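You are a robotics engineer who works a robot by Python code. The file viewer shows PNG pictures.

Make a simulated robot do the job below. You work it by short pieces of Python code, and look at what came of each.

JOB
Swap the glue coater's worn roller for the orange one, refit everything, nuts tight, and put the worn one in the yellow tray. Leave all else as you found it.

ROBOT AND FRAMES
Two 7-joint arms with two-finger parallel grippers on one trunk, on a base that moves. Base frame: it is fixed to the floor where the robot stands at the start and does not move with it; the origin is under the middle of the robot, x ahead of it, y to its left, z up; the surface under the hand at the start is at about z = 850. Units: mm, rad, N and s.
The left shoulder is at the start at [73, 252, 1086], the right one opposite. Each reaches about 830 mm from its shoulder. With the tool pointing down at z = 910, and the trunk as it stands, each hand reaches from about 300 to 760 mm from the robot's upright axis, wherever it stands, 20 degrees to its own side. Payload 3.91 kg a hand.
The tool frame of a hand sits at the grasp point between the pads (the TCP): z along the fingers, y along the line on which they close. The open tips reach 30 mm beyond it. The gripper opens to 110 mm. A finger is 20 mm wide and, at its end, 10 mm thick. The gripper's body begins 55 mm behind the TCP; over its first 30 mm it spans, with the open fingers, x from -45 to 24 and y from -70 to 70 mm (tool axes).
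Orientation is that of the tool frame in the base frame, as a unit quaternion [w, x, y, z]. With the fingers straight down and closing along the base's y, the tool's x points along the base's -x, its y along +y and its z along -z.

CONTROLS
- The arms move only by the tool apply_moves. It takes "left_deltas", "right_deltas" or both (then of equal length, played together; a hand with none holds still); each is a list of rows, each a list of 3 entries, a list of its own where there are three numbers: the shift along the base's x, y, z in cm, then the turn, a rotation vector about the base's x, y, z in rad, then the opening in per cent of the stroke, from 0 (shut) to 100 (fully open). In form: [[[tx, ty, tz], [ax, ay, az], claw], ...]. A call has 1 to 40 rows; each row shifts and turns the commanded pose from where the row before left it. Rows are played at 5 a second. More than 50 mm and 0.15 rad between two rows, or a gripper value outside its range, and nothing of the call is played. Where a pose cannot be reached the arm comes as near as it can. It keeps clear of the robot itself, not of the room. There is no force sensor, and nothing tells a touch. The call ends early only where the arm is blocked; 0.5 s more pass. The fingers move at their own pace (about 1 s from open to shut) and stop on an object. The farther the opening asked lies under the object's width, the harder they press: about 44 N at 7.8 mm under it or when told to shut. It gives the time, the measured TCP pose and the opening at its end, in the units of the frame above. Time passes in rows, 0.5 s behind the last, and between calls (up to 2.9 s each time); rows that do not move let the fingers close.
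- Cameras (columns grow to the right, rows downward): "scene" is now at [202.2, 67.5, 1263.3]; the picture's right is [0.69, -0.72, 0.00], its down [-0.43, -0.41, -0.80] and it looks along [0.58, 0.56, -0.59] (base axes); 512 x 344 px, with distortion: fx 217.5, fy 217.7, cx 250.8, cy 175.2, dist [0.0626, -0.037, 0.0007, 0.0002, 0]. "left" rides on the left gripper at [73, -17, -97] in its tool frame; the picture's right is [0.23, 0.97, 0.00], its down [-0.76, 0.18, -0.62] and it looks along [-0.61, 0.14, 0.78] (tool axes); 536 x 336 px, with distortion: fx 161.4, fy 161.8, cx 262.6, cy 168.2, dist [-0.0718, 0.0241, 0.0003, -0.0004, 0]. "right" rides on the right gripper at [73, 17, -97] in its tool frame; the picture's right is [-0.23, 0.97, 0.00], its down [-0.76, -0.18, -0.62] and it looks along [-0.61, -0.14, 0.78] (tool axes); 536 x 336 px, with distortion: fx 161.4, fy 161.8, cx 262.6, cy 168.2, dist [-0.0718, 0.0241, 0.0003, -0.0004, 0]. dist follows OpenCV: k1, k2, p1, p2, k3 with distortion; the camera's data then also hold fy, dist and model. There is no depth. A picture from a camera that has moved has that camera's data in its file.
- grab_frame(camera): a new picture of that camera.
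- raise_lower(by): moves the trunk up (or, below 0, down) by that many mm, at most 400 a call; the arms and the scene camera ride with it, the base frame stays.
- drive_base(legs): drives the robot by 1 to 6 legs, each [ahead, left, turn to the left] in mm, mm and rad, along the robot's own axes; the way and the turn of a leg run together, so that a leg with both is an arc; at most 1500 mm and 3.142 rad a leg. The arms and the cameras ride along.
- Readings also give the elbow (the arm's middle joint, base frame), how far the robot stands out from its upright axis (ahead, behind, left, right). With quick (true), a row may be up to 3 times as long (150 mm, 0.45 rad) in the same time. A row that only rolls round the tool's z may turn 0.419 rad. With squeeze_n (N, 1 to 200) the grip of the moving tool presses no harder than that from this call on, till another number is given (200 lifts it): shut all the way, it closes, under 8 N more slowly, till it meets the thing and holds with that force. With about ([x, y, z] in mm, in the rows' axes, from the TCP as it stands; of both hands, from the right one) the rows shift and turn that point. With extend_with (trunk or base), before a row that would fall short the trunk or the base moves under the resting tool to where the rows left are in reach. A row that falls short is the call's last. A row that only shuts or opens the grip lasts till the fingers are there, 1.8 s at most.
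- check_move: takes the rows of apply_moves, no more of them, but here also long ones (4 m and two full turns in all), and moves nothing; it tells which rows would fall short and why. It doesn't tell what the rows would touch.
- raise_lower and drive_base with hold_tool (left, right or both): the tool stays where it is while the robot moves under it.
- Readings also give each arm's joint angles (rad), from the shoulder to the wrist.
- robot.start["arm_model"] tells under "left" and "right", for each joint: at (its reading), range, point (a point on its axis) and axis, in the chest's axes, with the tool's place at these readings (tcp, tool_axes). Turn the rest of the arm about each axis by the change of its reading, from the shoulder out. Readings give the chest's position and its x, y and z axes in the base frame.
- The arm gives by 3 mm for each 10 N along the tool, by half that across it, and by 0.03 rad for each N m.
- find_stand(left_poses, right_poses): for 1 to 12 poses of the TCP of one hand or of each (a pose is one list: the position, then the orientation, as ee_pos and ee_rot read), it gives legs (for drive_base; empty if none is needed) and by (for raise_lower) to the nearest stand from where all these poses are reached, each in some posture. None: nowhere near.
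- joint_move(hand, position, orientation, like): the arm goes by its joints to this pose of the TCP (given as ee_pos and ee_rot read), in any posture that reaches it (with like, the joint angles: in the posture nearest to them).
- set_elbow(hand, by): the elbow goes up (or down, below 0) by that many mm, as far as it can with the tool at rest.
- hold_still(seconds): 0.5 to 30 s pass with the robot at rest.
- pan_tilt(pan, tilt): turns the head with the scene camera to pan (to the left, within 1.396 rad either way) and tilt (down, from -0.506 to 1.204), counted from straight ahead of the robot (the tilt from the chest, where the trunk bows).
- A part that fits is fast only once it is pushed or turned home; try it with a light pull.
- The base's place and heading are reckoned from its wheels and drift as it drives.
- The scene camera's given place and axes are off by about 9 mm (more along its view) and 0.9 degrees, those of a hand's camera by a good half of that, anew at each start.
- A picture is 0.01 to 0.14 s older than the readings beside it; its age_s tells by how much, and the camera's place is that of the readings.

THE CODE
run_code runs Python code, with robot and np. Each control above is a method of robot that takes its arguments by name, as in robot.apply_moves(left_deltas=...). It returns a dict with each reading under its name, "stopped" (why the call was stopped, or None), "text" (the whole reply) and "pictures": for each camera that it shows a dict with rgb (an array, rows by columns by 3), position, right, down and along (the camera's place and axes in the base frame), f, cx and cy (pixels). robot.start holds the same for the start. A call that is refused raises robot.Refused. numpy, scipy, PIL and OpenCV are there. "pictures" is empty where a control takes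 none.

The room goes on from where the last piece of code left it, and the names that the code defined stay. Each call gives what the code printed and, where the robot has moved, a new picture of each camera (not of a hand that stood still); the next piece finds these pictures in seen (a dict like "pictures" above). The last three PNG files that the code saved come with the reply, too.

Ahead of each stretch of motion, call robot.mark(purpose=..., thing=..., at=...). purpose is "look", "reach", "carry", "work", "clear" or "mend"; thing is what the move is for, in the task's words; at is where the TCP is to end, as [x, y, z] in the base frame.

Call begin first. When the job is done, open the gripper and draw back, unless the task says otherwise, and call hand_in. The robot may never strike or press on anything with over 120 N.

Request:
begin()

```text
The code runs in /workdir/runs/start0.
time_s: 0.0
left_ee_pos: [349.0, 430.5, 1147.1]
left_ee_rot: [0.001, -0.001, 1.0, 0.0]
left_opening: 109.8
left_joint angles: [0.738, 2.117, 0.216, 1.934, 2.236, -1.74, 0.428]
left_elbow: [68.6, 531.2, 1264.2]
right_ee_pos: [432.0, 7.6, 1150.5]
right_ee_rot: [0.001, 0.0, 1.0, 0.0]
right_opening: 109.8
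right_joint angles: [2.525, 0.15, -1.302, 1.491, -1.162, 1.909, -1.676]
right_elbow: [375.5, -272.1, 1232.0]
trunk travel left (down, up): [-350.0, 164.0]
robot x, y, heading: [1.5, 1.0, -0.001]
stands out: [480.0, 306.0, 612.0, 341.0]
chest position: [56.1, 0.3, 1095.9]
chest axes: [[0.8595, 0.0, -0.5112], [0.0, 1.0, 0.0], [0.5112, 0.0, 0.8595]]
head pan, tilt: [0.764, 0.635]
at 0 s; pictures: scene, right, left
```

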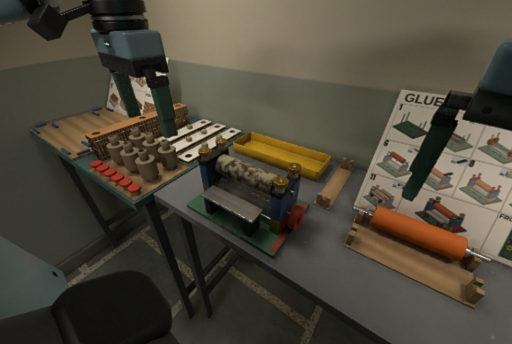

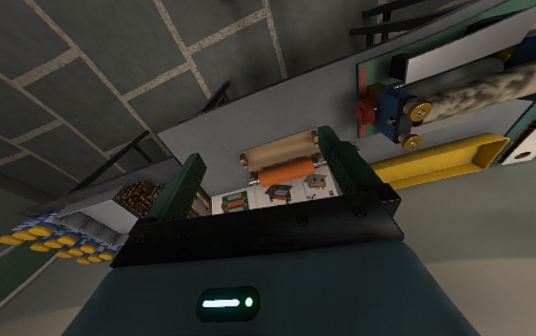

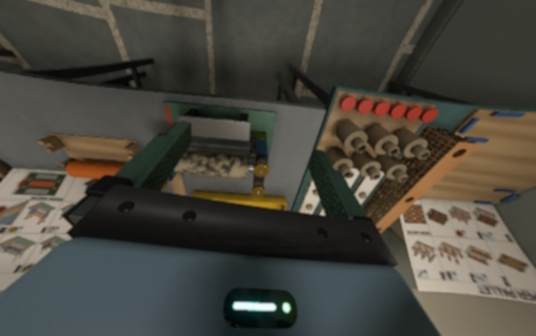

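```python
import cv2, json
from PIL import Image
print(robot.start.keys())
for k,v in robot.start.items():
    if k not in('pictures','text'): print(k,v)
for c,p in robot.start['pictures'].items():
    print(c,{k:v for k,v in p.items() if k!='rgb'})
def up(p,name,s=3,box=None):
    im=p['rgb'] if isinstance(p,dict) else p
    if box: im=im[box[1]:box[3],box[0]:box[2]]
    im=cv2.resize(im,None,fx=s,fy=s,interpolation=cv2.INTER_CUBIC)
    Image.fromarray(im).save(name)
P=robot.start['pictures']
up(P['scene'],'a.png',3)
up(P['scene'],'b.png',7,(170,115,370,270))
up(P['scene'],'c.png',6,(340,80,512,320))
```

```text
dict_keys(['stopped', 'text', 'time_s', 'left_ee_pos', 'left_ee_rot', 'left_opening', 'left_joint angles', 'left_elbow', 'right_ee_pos', 'right_ee_rot', 'right_opening', 'right_joint angles', 'right_elbow', 'trunk travel left (down, up)', 'robot x, y, heading', 'stands out', 'chest position', 'chest axes', 'head pan, tilt', 'pictures', 'arm_model'])
stopped None
time_s 0.0
left_ee_pos [349.0, 430.5, 1147.1]
left_ee_rot [0.001, -0.001, 1.0, 0.0]
left_opening 109.8
left_joint angles [0.738, 2.117, 0.216, 1.934, 2.236, -1.74, 0.428]
left_elbow [68.6, 531.2, 1264.2]
right_ee_pos [432.0, 7.6, 1150.5]
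right_ee_rot [0.001, 0.0, 1.0, 0.0]
right_opening 109.8
right_joint angles [2.525, 0.15, -1.302, 1.491, -1.162, 1.909, -1.676]
right_elbow [375.5, -272.1, 1232.0]
trunk travel left (down, up) [-350.0, 164.0]
robot x, y, heading [1.5, 1.0, -0.001]
stands out [480.0, 306.0, 612.0, 341.0]
chest position [56.1, 0.3, 1095.9]
chest axes [[0.8595, 0.0, -0.5112], [0.0, 1.0, 0.0], [0.5112, 0.0, 0.8595]]
head pan, tilt [0.764, 0.635]
arm_model {'left': {'at': [0.73793, 2.11639, 0.2159, 1.93348, 2.23559, -1.74062, 0.42743], 'range': [[-1.15192, 2.96706], [-0.40143, 2.56563], [-2.56563, 2.56563], [0.03491, 2.51327], [-2.86234, 2.86234], [-2.00713, 2.00713], [-3.00197, 3.00197]], 'point': [[20.0, 182.0, 0.0], [20.0, 252.0, 0.0], [-14.8, 337.3, 38.3], [-78.2, 533.2, 151.5], [-14.3, 515.9, 230.2], [128.7, 430.9, 356.6], [156.8, 430.9, 309.3]], 'axis': [[0.0, -1.0, 0.0], [0.7399, 0.0, 0.6727], [0.349, -0.8549, -0.3839], [0.7202, 0.5068, -0.4737], [-0.6844, 0.4072, -0.6048], [-0.3549, -0.9107, -0.2115], [-0.5121, 0.0, 0.859]], 'slides': [False, False, False, False, False, False, False], 'tcp': [225.9, 430.9, 193.4], 'tool_axes': [[-0.859, -0.0015, -0.5121], [-0.0012, 1.0, -0.0008], [0.5121, 0.0, -0.859]]}, 'right': {'at': [2.52462, 0.15062, -1.30236, 1.48999, -1.16239, 1.90939, -1.67482], 'range': [[-1.15192, 2.96706], [-0.40143, 2.56563], [-2.56563, 2.56563], [0.03491, 2.51327], [-2.86234, 2.86234], [-2.00713, 2.00713], [-3.00197, 3.00197]], 'point': [[20.0, -182.0, 0.0], [20.0, -252.0, 0.0], [77.1, -267.0, 80.5], [206.4, -273.3, 276.5], [215.4, -187.9, 333.0], [197.4, 8.1, 403.1], [225.5, 8.1, 355.8]], 'axis': [[0.0, -1.0, 0.0], [0.8156, 0.0, -0.5785], [0.572, -0.15, 0.8064], [-0.8095, -0.2622, 0.5254], [-0.086, 0.9381, 0.3356], [-0.8546, 0.1037, -0.5089], [0.5117, 0.0002, -0.8592]], 'slides':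 [False, False, False, False, False, False, False], 'tcp': [294.6, 8.1, 239.8], 'tool_axes': [[-0.8592, -0.0002, -0.5117], [-0.0003, 1.0, 0.0001], [0.5117, 0.0002, -0.8592]]}}
scene {'position': array([ 202.2,   67.5, 1263.3]), 'right': array([ 0.6924, -0.7215,  0.    ]), 'down': array([-0.4283, -0.4111, -0.8047]), 'along': array([ 0.5806,  0.5572, -0.5937]), 'f': 217.5, 'cx': 250.8, 'cy': 175.2, 'fy': 217.7, 'dist': array([ 0.0626, -0.037 ,  0.0007,  0.0002,  0.    ]), 'model': 'radial', 'age_s': 0.031}
right {'position': array([ 359.4,   25.3, 1249.2]), 'right': array([ 2.267e-01,  9.740e-01, -2.000e-04]), 'down': array([ 0.7624, -0.1773,  0.6224]), 'along': array([ 0.6062, -0.1412, -0.7827]), 'f': 161.4, 'cx': 262.6, 'cy': 168.2, 'fy': 161.8, 'dist': array([-0.0718,  0.0241,  0.0003, -0.0004,  0.    ]), 'model': 'radial', 'age_s': 0.024}
left {'position': array([ 276.7,  414.1, 1243.4]), 'right': array([-2.293e-01,  9.734e-01,  2.000e-04]), 'down': array([0.761 , 0.179 , 0.6236]), 'along': array([ 0.6069,  0.1431, -0.7817]), 'f': 161.4, 'cx': 262.6, 'cy': 168.2, 'fy': 161.8, 'dist': array([-0.0718,  0.0241,  0.0003, -0.0004,  0.    ]), 'model': 'radial', 'age_s': 0.032}
at 0 s; pictures: a.png, b.png, c.png
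```

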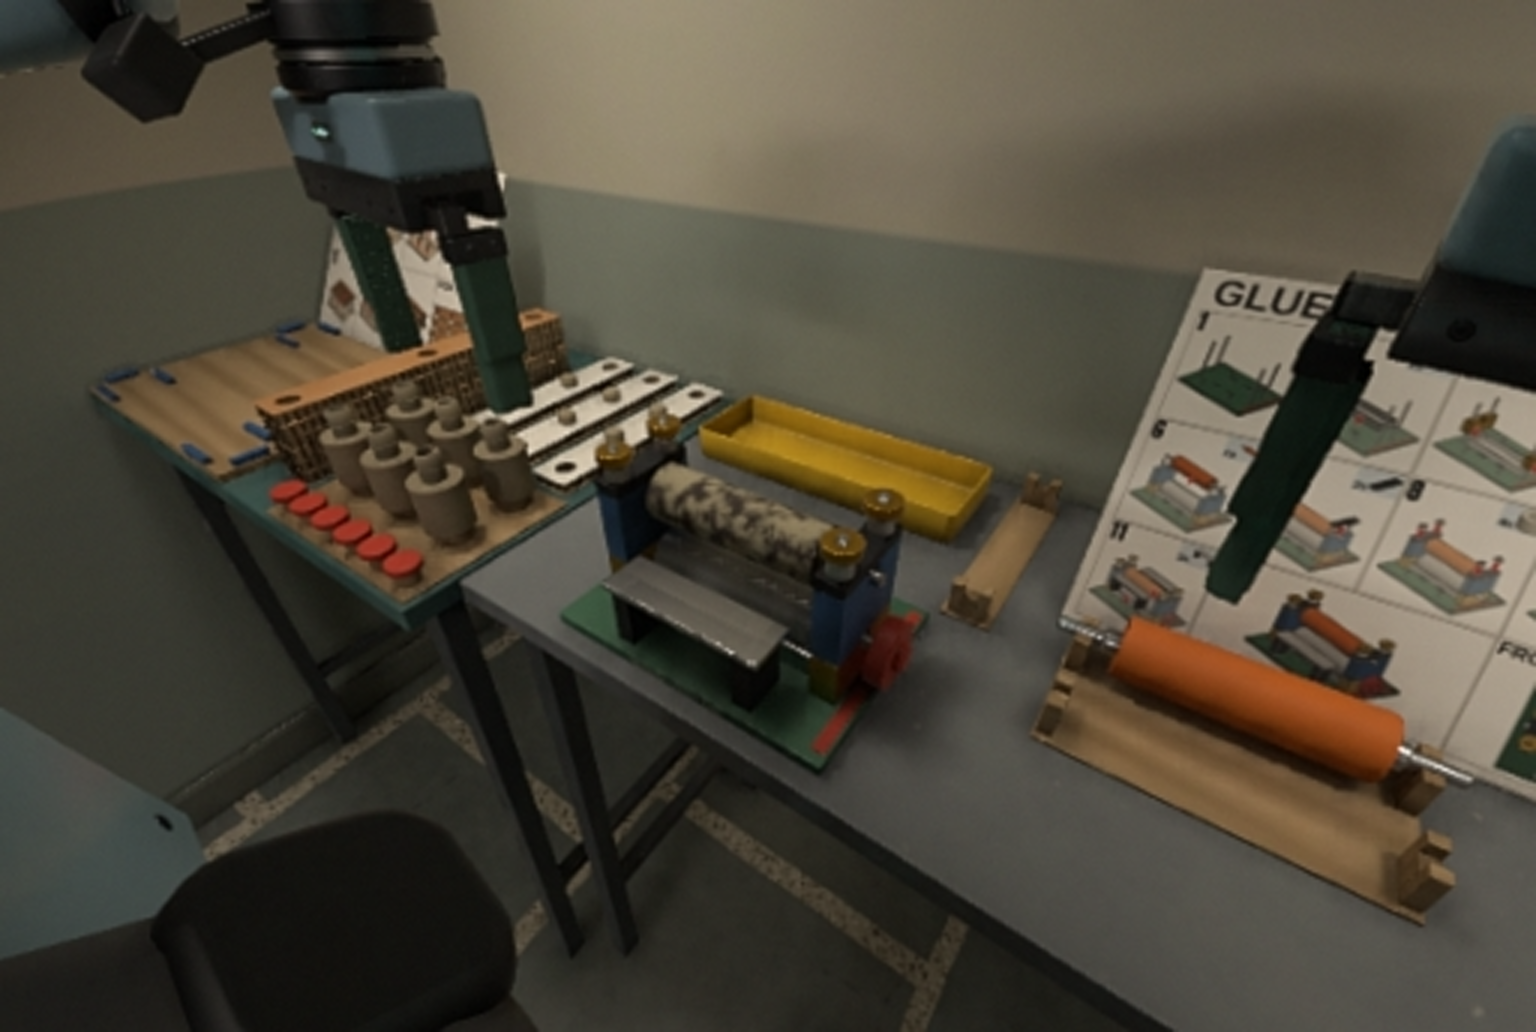

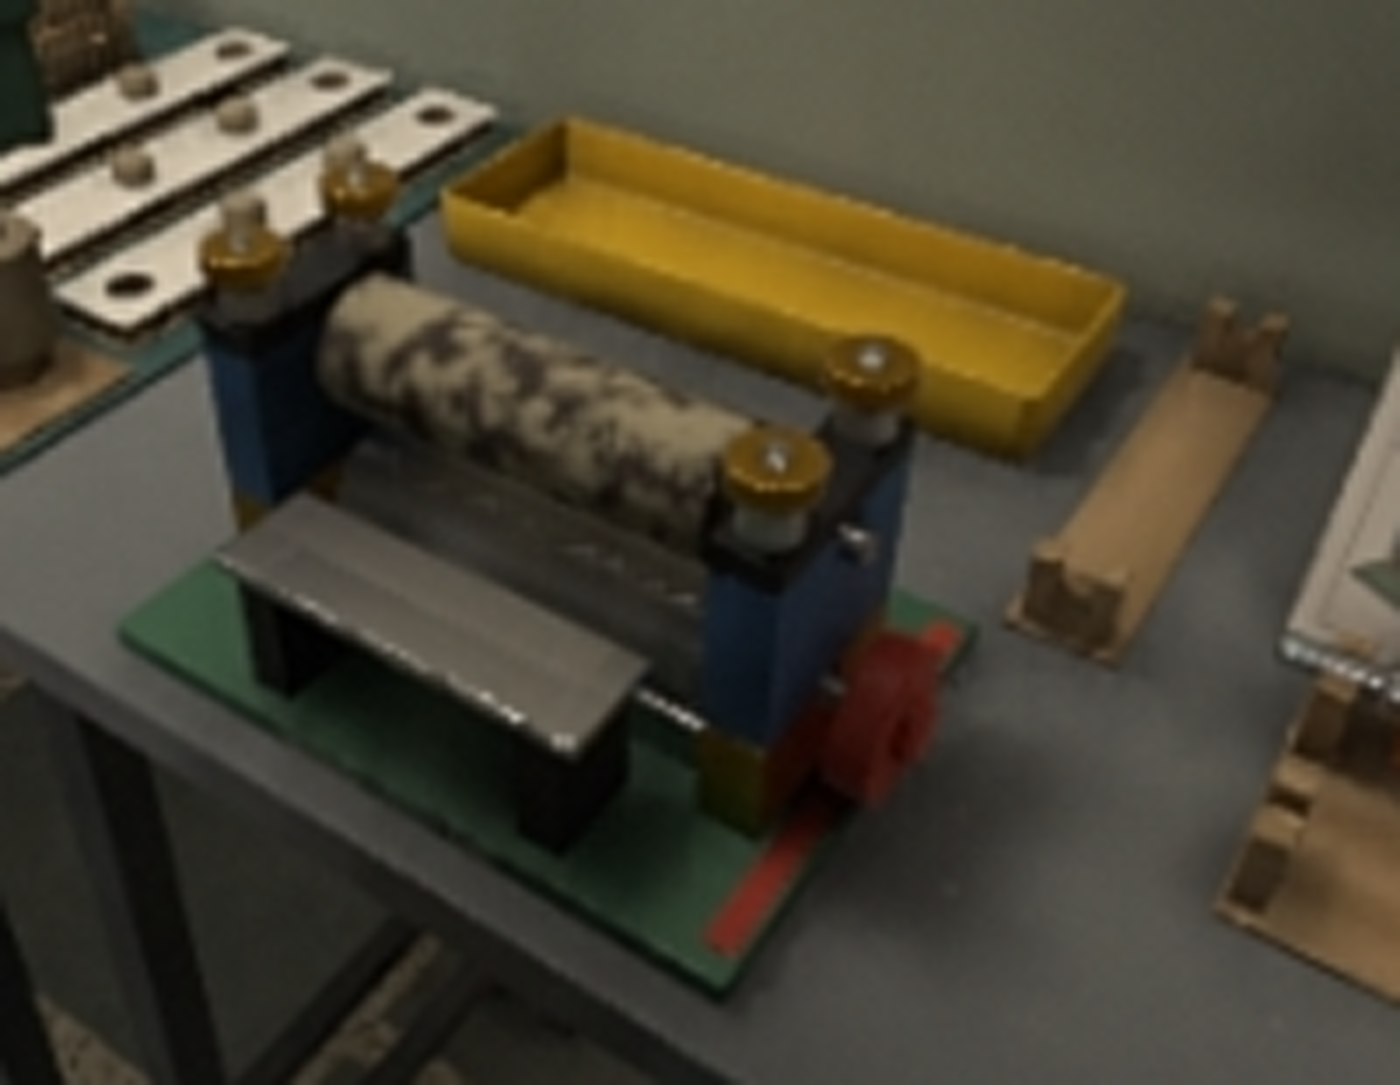

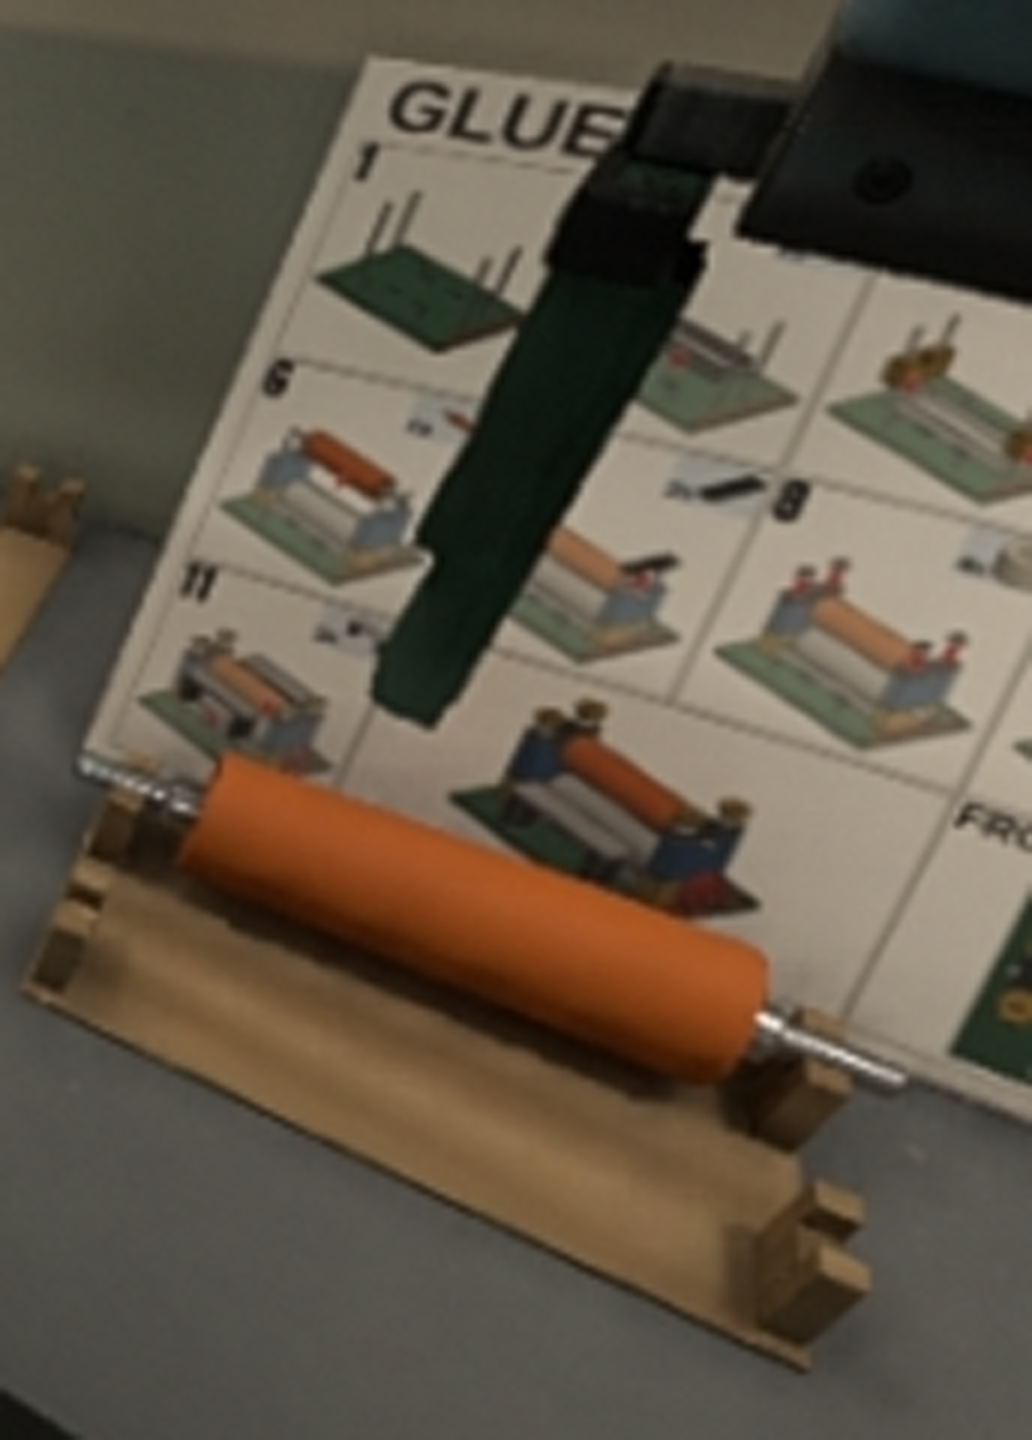

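```python
from scipy.spatial.transform import Rotation as Rot
def K(p): return np.array([[p['f'],0,p['cx']],[0,p.get('fy',p['f']),p['cy']],[0,0,1.]])
def Rm(p):
    M=np.array([p['right'],p['down'],p['along']],float).T
    u,s,vt=np.linalg.svd(M); return u@vt
def ray(p,u,v):
    xy=cv2.undistortPointsIter(np.array([[[u,v]]],float),K(p),np.array(p['dist'],float),None,None,(cv2.TERM_CRITERIA_COUNT|cv2.TERM_CRITERIA_EPS,100,1e-9))[0,0]
    d=Rm(p)@np.array([xy[0],xy[1],1.]); return d/np.linalg.norm(d)
def onz(p,u,v,z):
    d=ray(p,u,v); o=np.array(p['position'],float); return o+d*(z-o[2])/d[2]
def proj(p,X):
    X=np.atleast_2d(np.array(X,float)); Xc=(X-np.array(p['position']))@Rm(p)
    uv,_=cv2.projectPoints(Xc,np.zeros(3),np.zeros(3),K(p),np.array(p['dist'],float)); return uv[:,0]
def tri(obs):
    A=np.zeros((3,3));b=np.zeros(3)
    for p,u,v in obs:
        d=ray(p,u,v);o=np.array(p['position'],float);M=np.eye(3)-np.outer(d,d);A+=M;b+=M@o
    X=np.linalg.solve(A,b)
    return X,[float(np.linalg.norm(np.cross(X-np.array(p['position']),ray(p,u,v)))) for p,u,v in obs]
def crop(p,name,box,s=6,gain=1.0,grid=10,pts=None,gamma=1.0):
    im=p['rgb'] if isinstance(p,dict) else p
    x0,y0,x1,y1=box
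    im=im[y0:y1,x0:x1].astype(np.float32)/255
    im=cv2.resize(im,None,fx=s,fy=s,interpolation=cv2.INTER_CUBIC)
    im=(np.clip(im*gain,0,1)**gamma*255).astype(np.uint8).copy()
    f=lambda u,v:(int(round((u-x0+.5)*s-.5)),int(round((v-y0+.5)*s-.5)))
    if grid:
        for u in range(-(-x0//grid)*grid,x1,grid):
            a=f(u,y0)[0]; cv2.line(im,(a,0),(a,8),(0,255,255),1); cv2.putText(im,str(u),(a-12,20),0,.38,(0,255,255),1)
        for v in range(-(-y0//grid)*grid,y1,grid):
            a=f(x0,v)[1]; cv2.line(im,(0,a),(8,a),(0,255,255),1); cv2.putText(im,str(v),(10,a+4),0,.38,(0,255,255),1)
        for u in range(-(-x0//grid)*grid,x1,grid):
            for v in range(-(-y0//grid)*grid,y1,grid):
                cv2.circle(im,f(u,v),1,(0,255,255),-1)
    if pts is not None:
        for u,v in pts: cv2.drawMarker(im,f(u,v),(255,0,255),cv2.MARKER_CROSS,9,1)
    Image.fromarray(im).save(name)
P0=P
crop(P['right'],'a.png',(340,0,536,200),7,gamma=.7)
crop(P['left'],'b.png',(140,80,330,220),7,gamma=.7)
crop(P['scene'],'c.png',(180,125,330,265),9,gamma=.7)
for n,(u,v) in dict(fl=(187,206),fr=(273,256),br=(310,204)).items(): print(n,onz(P['scene'],u,v,855))
```

```text
fl [386.21646701 477.52579637 855.        ]
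fr [428.50670689 220.34036821 855.        ]
br [617.61400571 247.21059338 855.        ]
at 0 s; pictures: a.png, b.png, c.png
```

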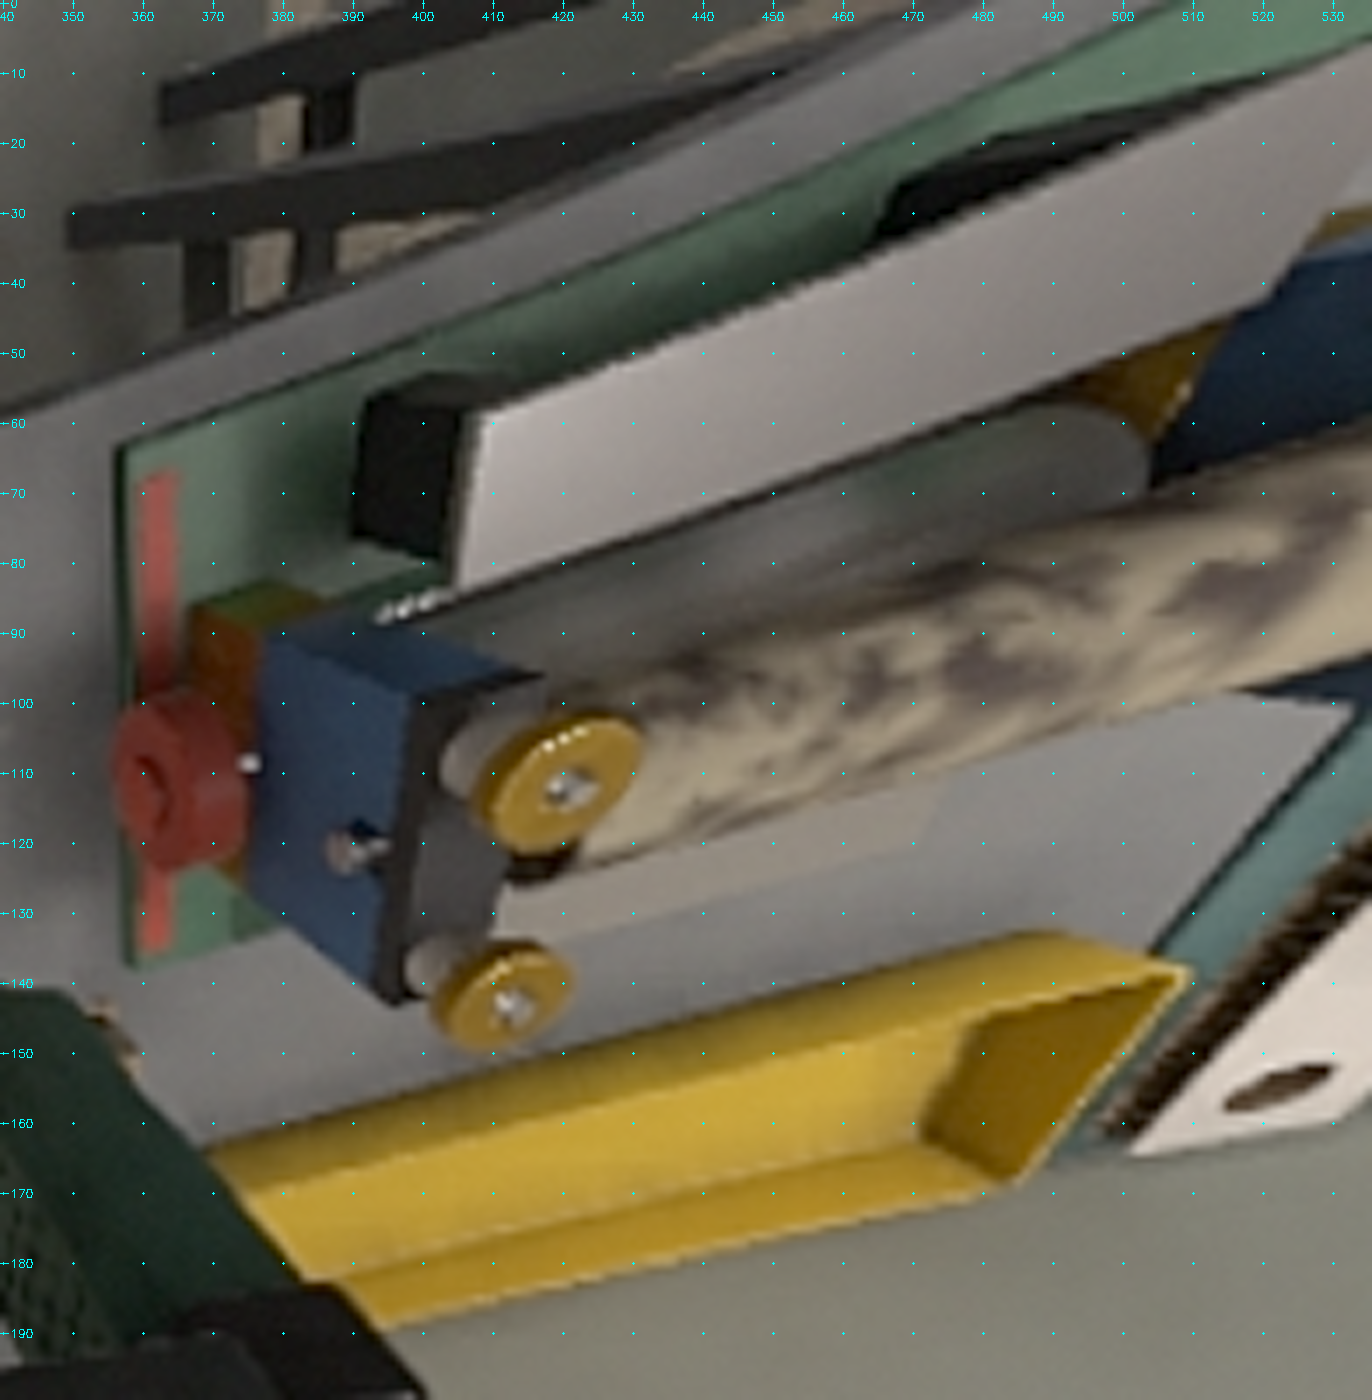

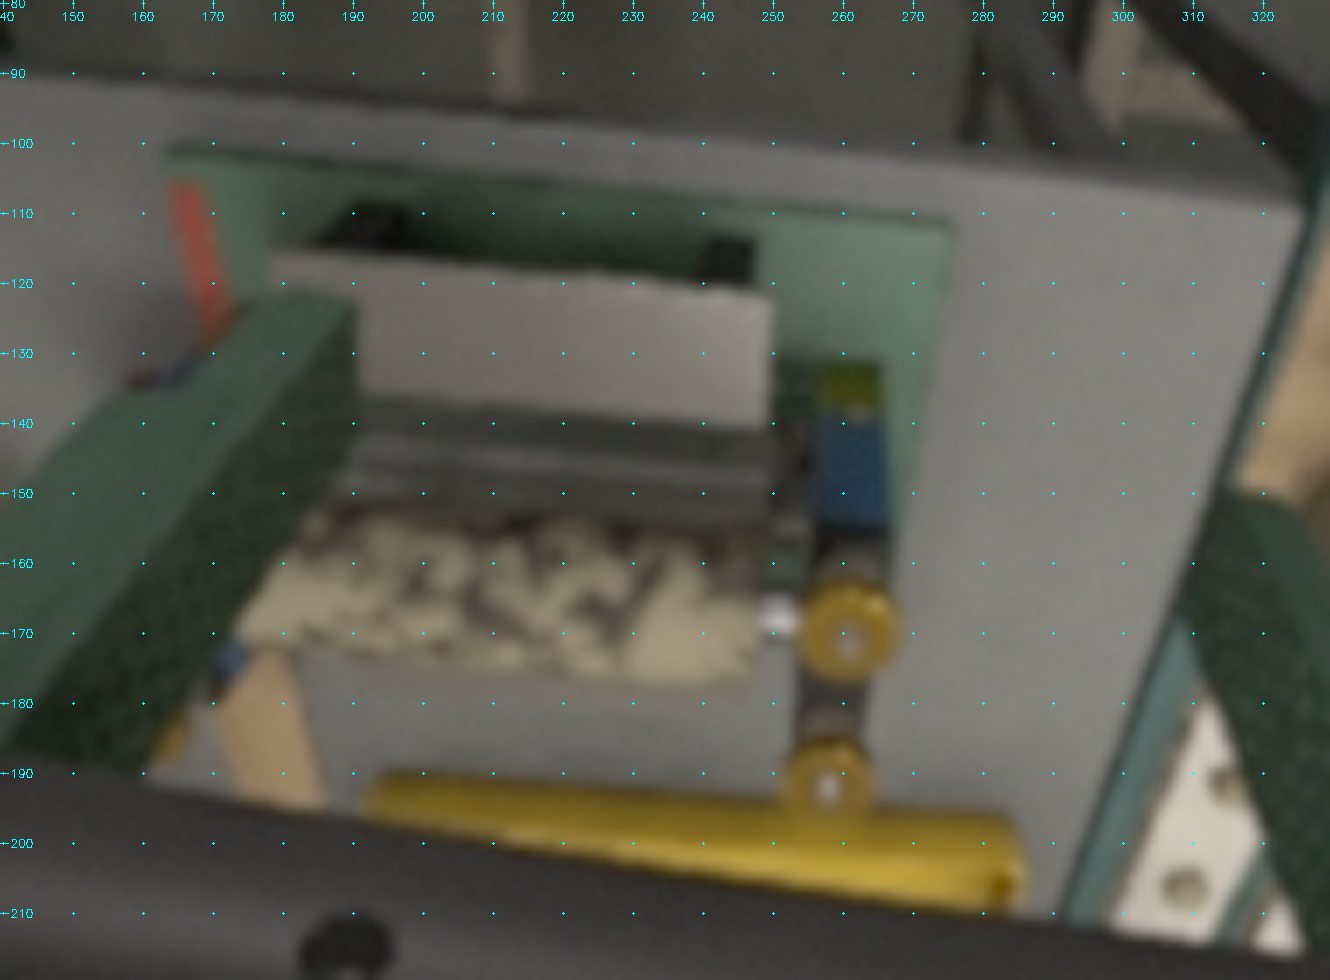

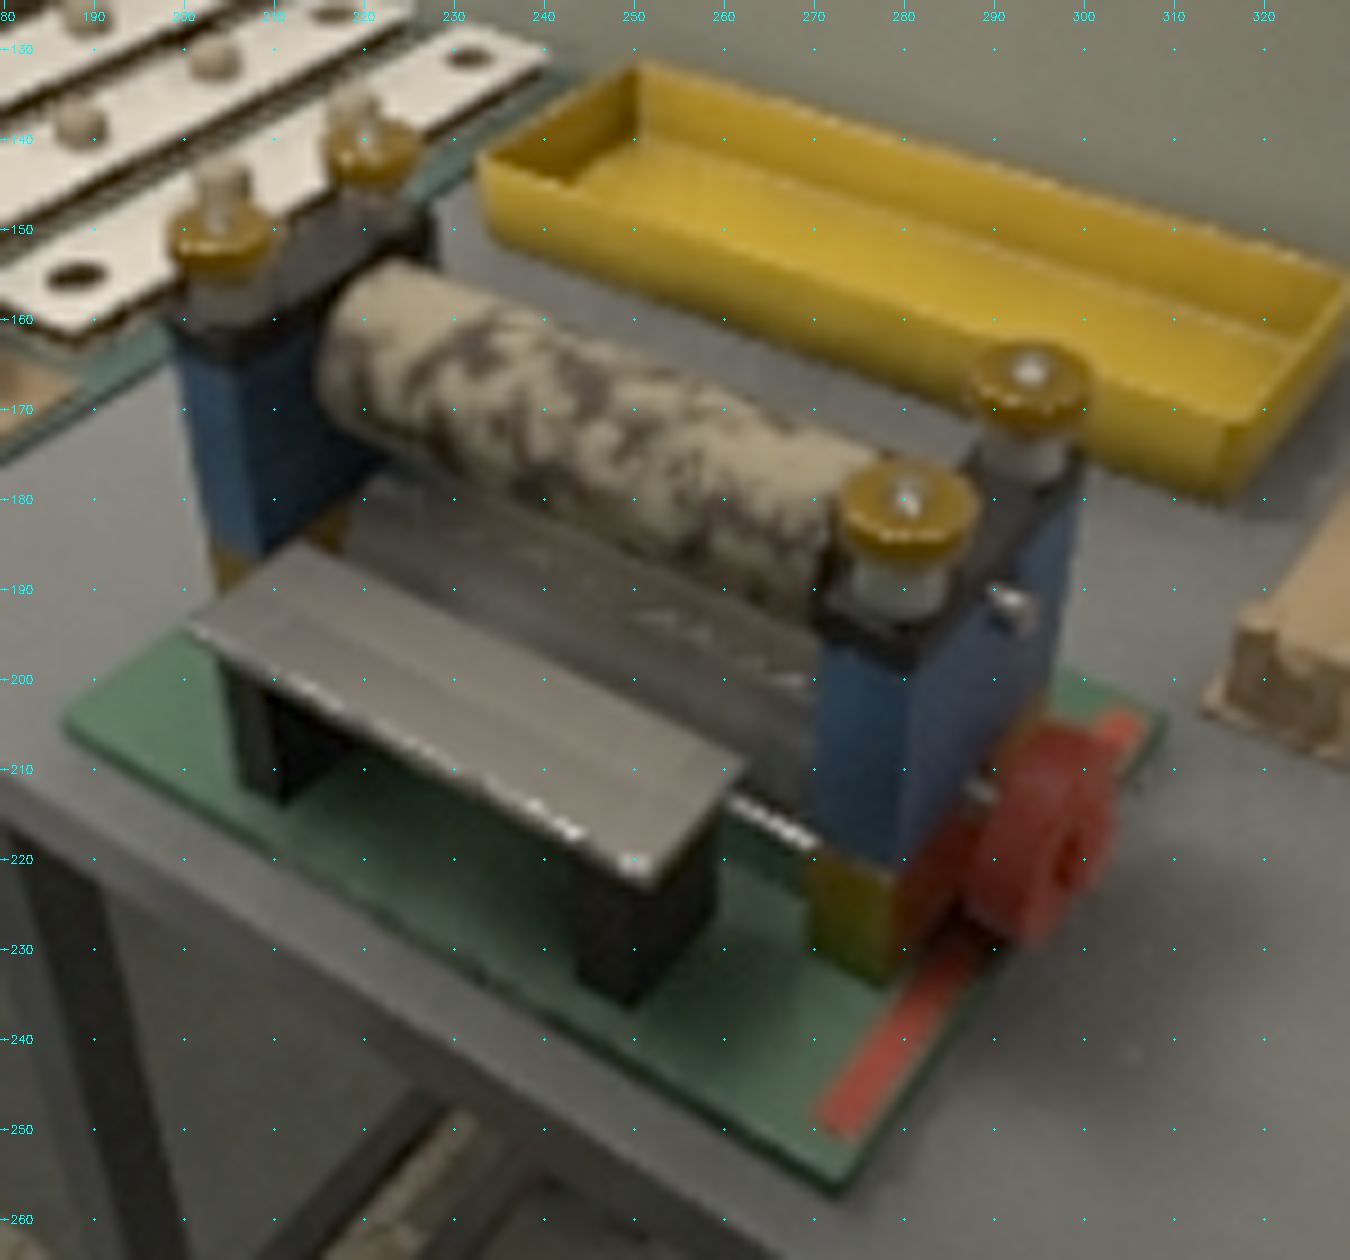

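```python
S0=P0['scene']
for n,o in dict(FR=[(S0,280.4,179.5),(P0['right'],421.2,112.5)],BR=[(S0,294,165.5),(P0['right'],412.8,143.3)],FL=[(S0,203.8,148.2),(P0['left'],261,171)],BL=[(S0,220.3,139.5),(P0['left'],258,192.3)]).items(): print(n,tri(o))
robot.mark(purpose='look',thing='assembly sheet of the glue coater')
r=robot.pan_tilt(pan=-0.05,tilt=0.45)
print(r['text'])
S1=r['pictures'].get('scene') or robot.grab_frame(camera='scene')['pictures']['scene']
up(S1,'a.png',3)
```

```text
FR (array([510.34665149, 275.54795758, 980.35795765]), [1.1029143259411296, 1.10291432594118])
BR (array([578.41348863, 287.30910827, 976.54443157]), [2.0822907978792324, 2.0822907978797343])
FL (array([ 452.63328297,  454.29993208, 1016.13992683]), [5.887338670209288, 5.887338670209237])
BL (array([ 506.65879053,  460.30225801, 1017.18151054]), [6.085953481227466, 6.085953481227271])
time_s: 1.5
left_ee_pos: [349.0, 430.5, 1147.1]
left_ee_rot: [0.001, -0.001, 1.0, 0.0]
left_opening: 109.8
left_joint angles: [0.738, 2.117, 0.216, 1.934, 2.236, -1.74, 0.428]
left_elbow: [68.6, 531.2, 1264.2]
right_ee_pos: [432.0, 7.6, 1150.6]
right_ee_rot: [0.001, 0.0, 1.0, 0.0]
right_opening: 109.8
right_joint angles: [2.525, 0.15, -1.302, 1.491, -1.162, 1.909, -1.676]
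right_elbow: [375.5, -272.1, 1232.0]
trunk travel left (down, up): [-350.0, 164.0]
robot x, y, heading: [1.5, 1.0, -0.001]
stands out: [480.0, 306.0, 612.0, 341.0]
chest position: [56.1, 0.3, 1095.9]
chest axes: [[0.8595, 0.0, -0.5112], [0.0, 1.0, 0.0], [0.5112, 0.0, 0.8595]]
head pan, tilt: [-0.049, 0.452]
at 2 s; pictures: scene, a.png
```

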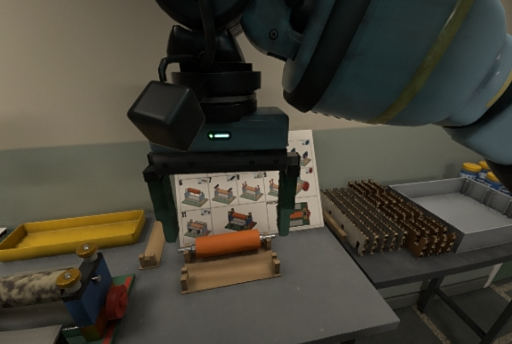

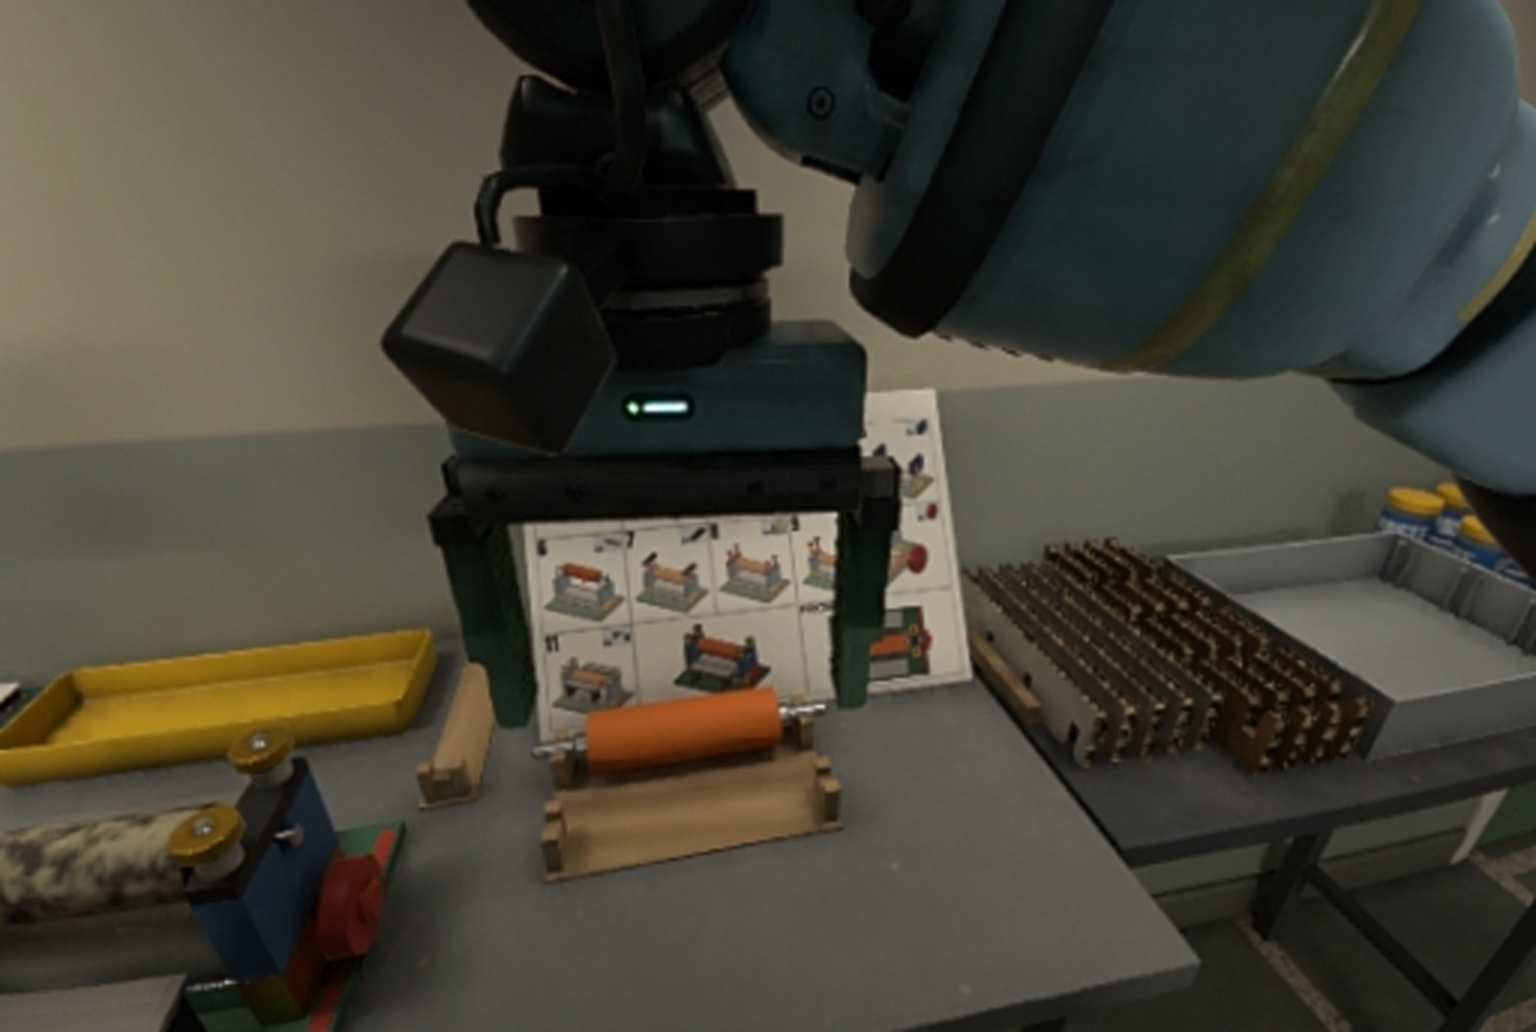

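```python
print('S1',S1['position'])
for n,(u,v) in dict(e1=(155,195),e2=(390,343)).items(): print(n,onz(S0,u,v,850))
for n,(u,v) in dict(cornerR=(399,320),backR=(324,228),rackFL=(182,293),rackFR=(281,275)).items(): print(n,onz(S1,u,v,850))
print('orange L',tri([(S0,354,208),(P0['right'],325,162),(S1,178.5,250)]))
print('orange R',tri([(S0,490,260),(P0['right'],249,183),(S1,275,236)]))
for n,(u,v) in dict(t1=(233,142),t2=(251,131.5),t3=(330,156),t4=(317,171)).items(): print(n,onz(S0,u,v,880))
for z in(300,500,700,900): print(z,onz(S0,130,272,z),onz(S0,170,320,z))
robot.mark(purpose='look',thing='floor between the base and the bench')
r=robot.pan_tilt(pan=0.35,tilt=1.15)
S2=robot.grab_frame(camera='scene')['pictures']['scene']
crop(S2,'a.png',(0,0,512,344),3,grid=50,gamma=.6)
```

```text
S1 [ 235.1   -5.  1281.8]
e1 [351.38454887 585.4758059  850.        ]
e2 [440.72221701  -1.66079833 850.        ]
cornerR [ 482.5915252  -298.31772776  850.        ]
backR [ 749.17970043 -250.54747212  850.        ]
rackFL [556.98245249 126.1609274  850.        ]
rackFR [590.22192833 -92.43087247 850.        ]
orange L (array([683.18149293, 156.18645474, 853.0149331 ]), [2.8003072836499, 10.288850445757166, 8.875550185952385])
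orange R (array([684.66073713, -91.35491812, 887.23850088]), [2.9346099934910685, 2.962435694480902, 4.1445259730555035])
t1 [681.58024801 619.69763245 880.        ]
t2 [793.38243926 633.73542621 880.        ]
t3 [838.29357537 311.14697779 880.        ]
t4 [731.50053268 297.35552765 880.        ]
300 [220.61742279 854.27779211 300.        ] [246.47576016 544.08124254 300.        ]
500 [216.79360408 690.92726951 500.        ] [237.28324274 445.13361615 500.        ]
700 [212.96978538 527.57674691 700.        ] [228.09072532 346.18598975 700.        ]
900 [209.14596668 364.22622431 900.        ] [218.89820789 247.23836335 900.        ]
at 3 s; pictures: scene, a.png
```

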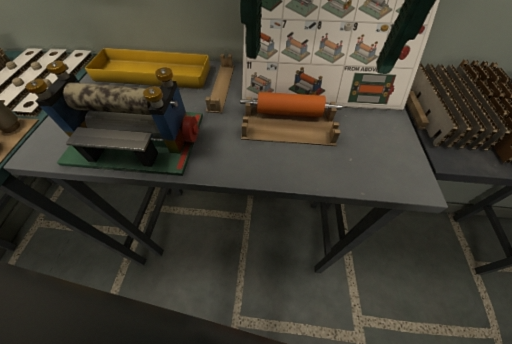

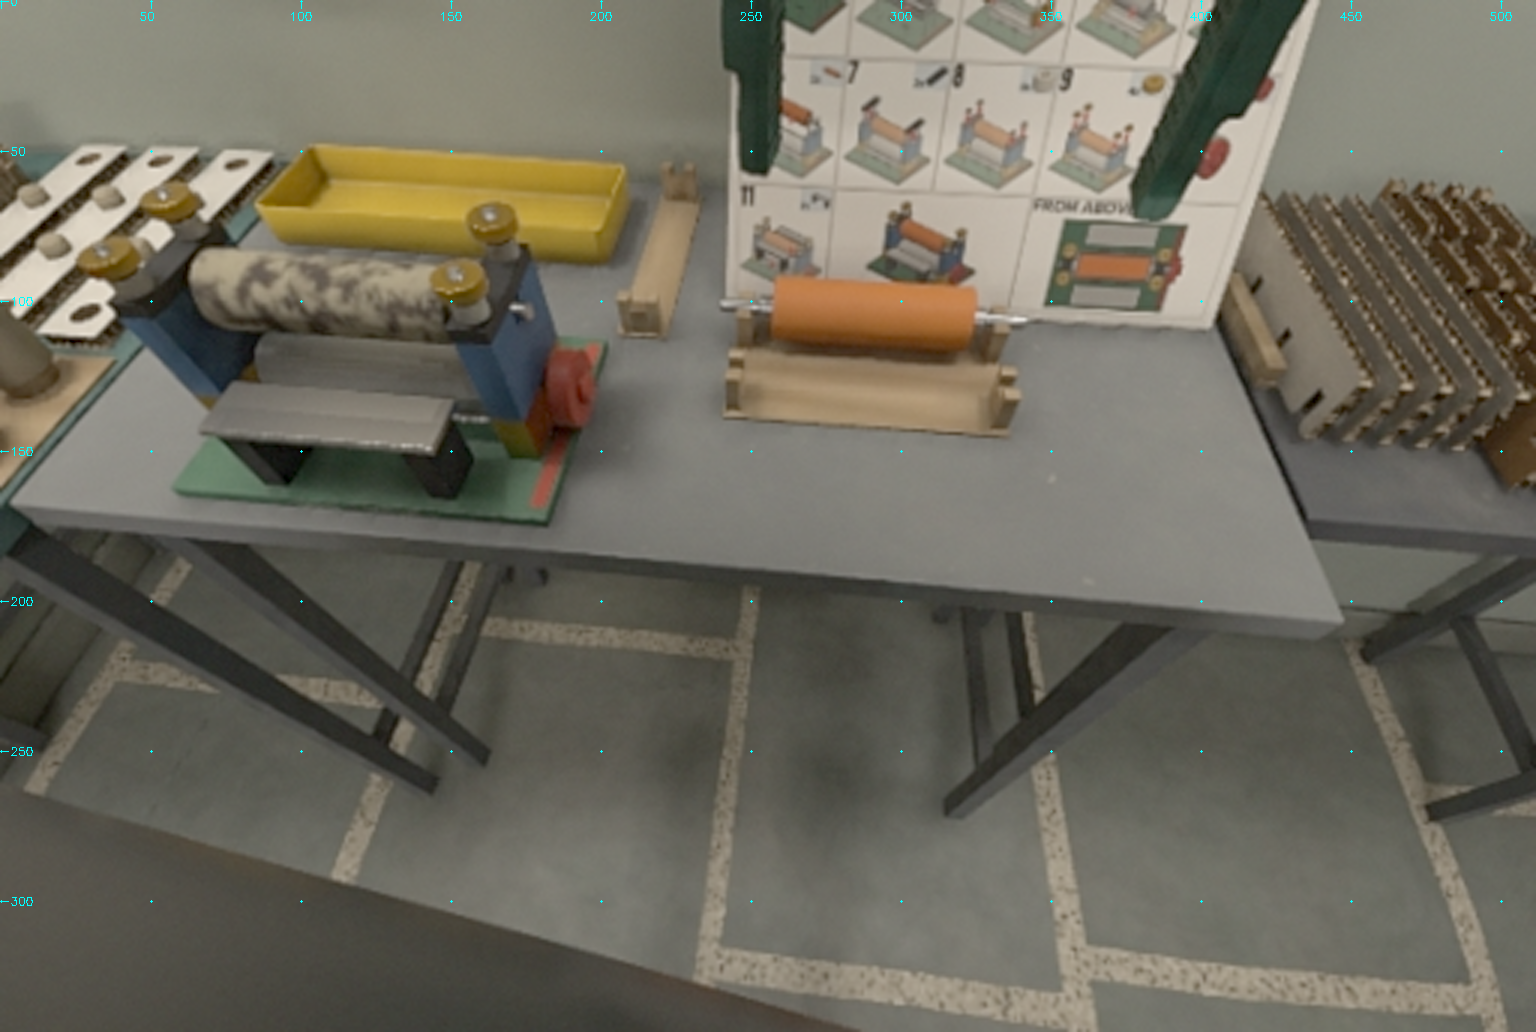

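```python
print(S2['position'])
for n,(u,v) in dict(leg1=(162,254),leg0=(145,263),legR=(316,271),wallL=(14,250)).items(): print(n,onz(S2,u,v,0))
for n,(u,v) in dict(w1=(62,280),w2=(150,228),leg0=(192,317),leg1=(209,316)).items(): print(n,onz(S0,u,v,0))
for n,(u,v) in dict(TL=(6,168),TR=(447,207),TBR=(404,110),pl_fl=(58,163),pl_fr=(182,173),rackL=(241,139),rackR=(336,145)).items(): print(n,onz(S2,u,v,850))
for n,o in dict(FR=[(S0,280.4,179.5),(P0['right'],421.2,112.5),(S2,151.5,90.5),(S1,67.3,276)],BR=[(S0,294,165.5),(P0['right'],412.8,143.3),(S2,163.3,71),(S1,86,247.5)]).items(): print(n,tri(o))
print('shaftL',tri([(S0,353.5,207.5),(S2,240,100.8),(S1,177.5,250)]))
print('shaftR',tri([(S0,490,260),(S2,342,107),(S1,275,236),(P0['right'],249,183)]))
# average several frames to cut the grain
fr=[robot.grab_frame(camera='scene')['pictures']['scene']['rgb'].astype(np.float32) for i in range(6)]
S2a=dict(S2); S2a['rgb']=np.mean(fr,0).astype(np.uint8)
crop(S2a,'a.png',(235,0,440,150),7,gamma=.8,grid=0)
crop(S2a,'b.png',(20,45,215,180),7,gamma=.7)
```

```text
[ 207.7   19.4 1233.1]
leg1 [396.34976418 565.91655935   0.        ]
leg0 [ 3.33450892e+02  6.30639668e+02 -2.27373675e-13]
legR [ 517.223437   -252.13071788    0.        ]
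wallL [ 217.83565202 1358.67725167    0.        ]
w1 [ -65.49815164 1336.46204184    0.        ]
w2 [ 462.24510059 1335.15269281    0.        ]
leg0 [344.50082817 622.81375444   0.        ]
leg1 [407.22299187 563.10956412   0.        ]
TL [347.58242188 594.08734394 850.        ]
TR [ 481.09404583 -293.21064015  850.        ]
TBR [ 755.46847266 -250.09861638  850.        ]
pl_fl [386.65878319 494.16015407 850.        ]
pl_fr [428.00076065 227.19887387 850.        ]
rackL [554.31100679 132.55195185 850.        ]
rackR [590.17267717 -86.79944172 850.        ]
FR (array([505.20351565, 276.247448  , 983.30240642]), [3.1687028050860633, 5.2592068443983555, 6.510321475516099, 5.505800342543656])
BR (array([570.92445554, 286.82099647, 981.01300228]), [3.062838722905015, 6.335688590237484, 6.482068661929308, 5.796413580821711])
shaftL (array([630.7900031 , 150.69209867, 898.76657331]), [1.7134895588271524, 3.9558189293269352, 2.765633285768015])
shaftR (array([686.14356319, -90.44058263, 885.03900115]), [3.1338316728524824, 4.683952185261074, 3.5269851389109377, 4.444875833884854])
at 3 s; pictures: a.png, b.png
```

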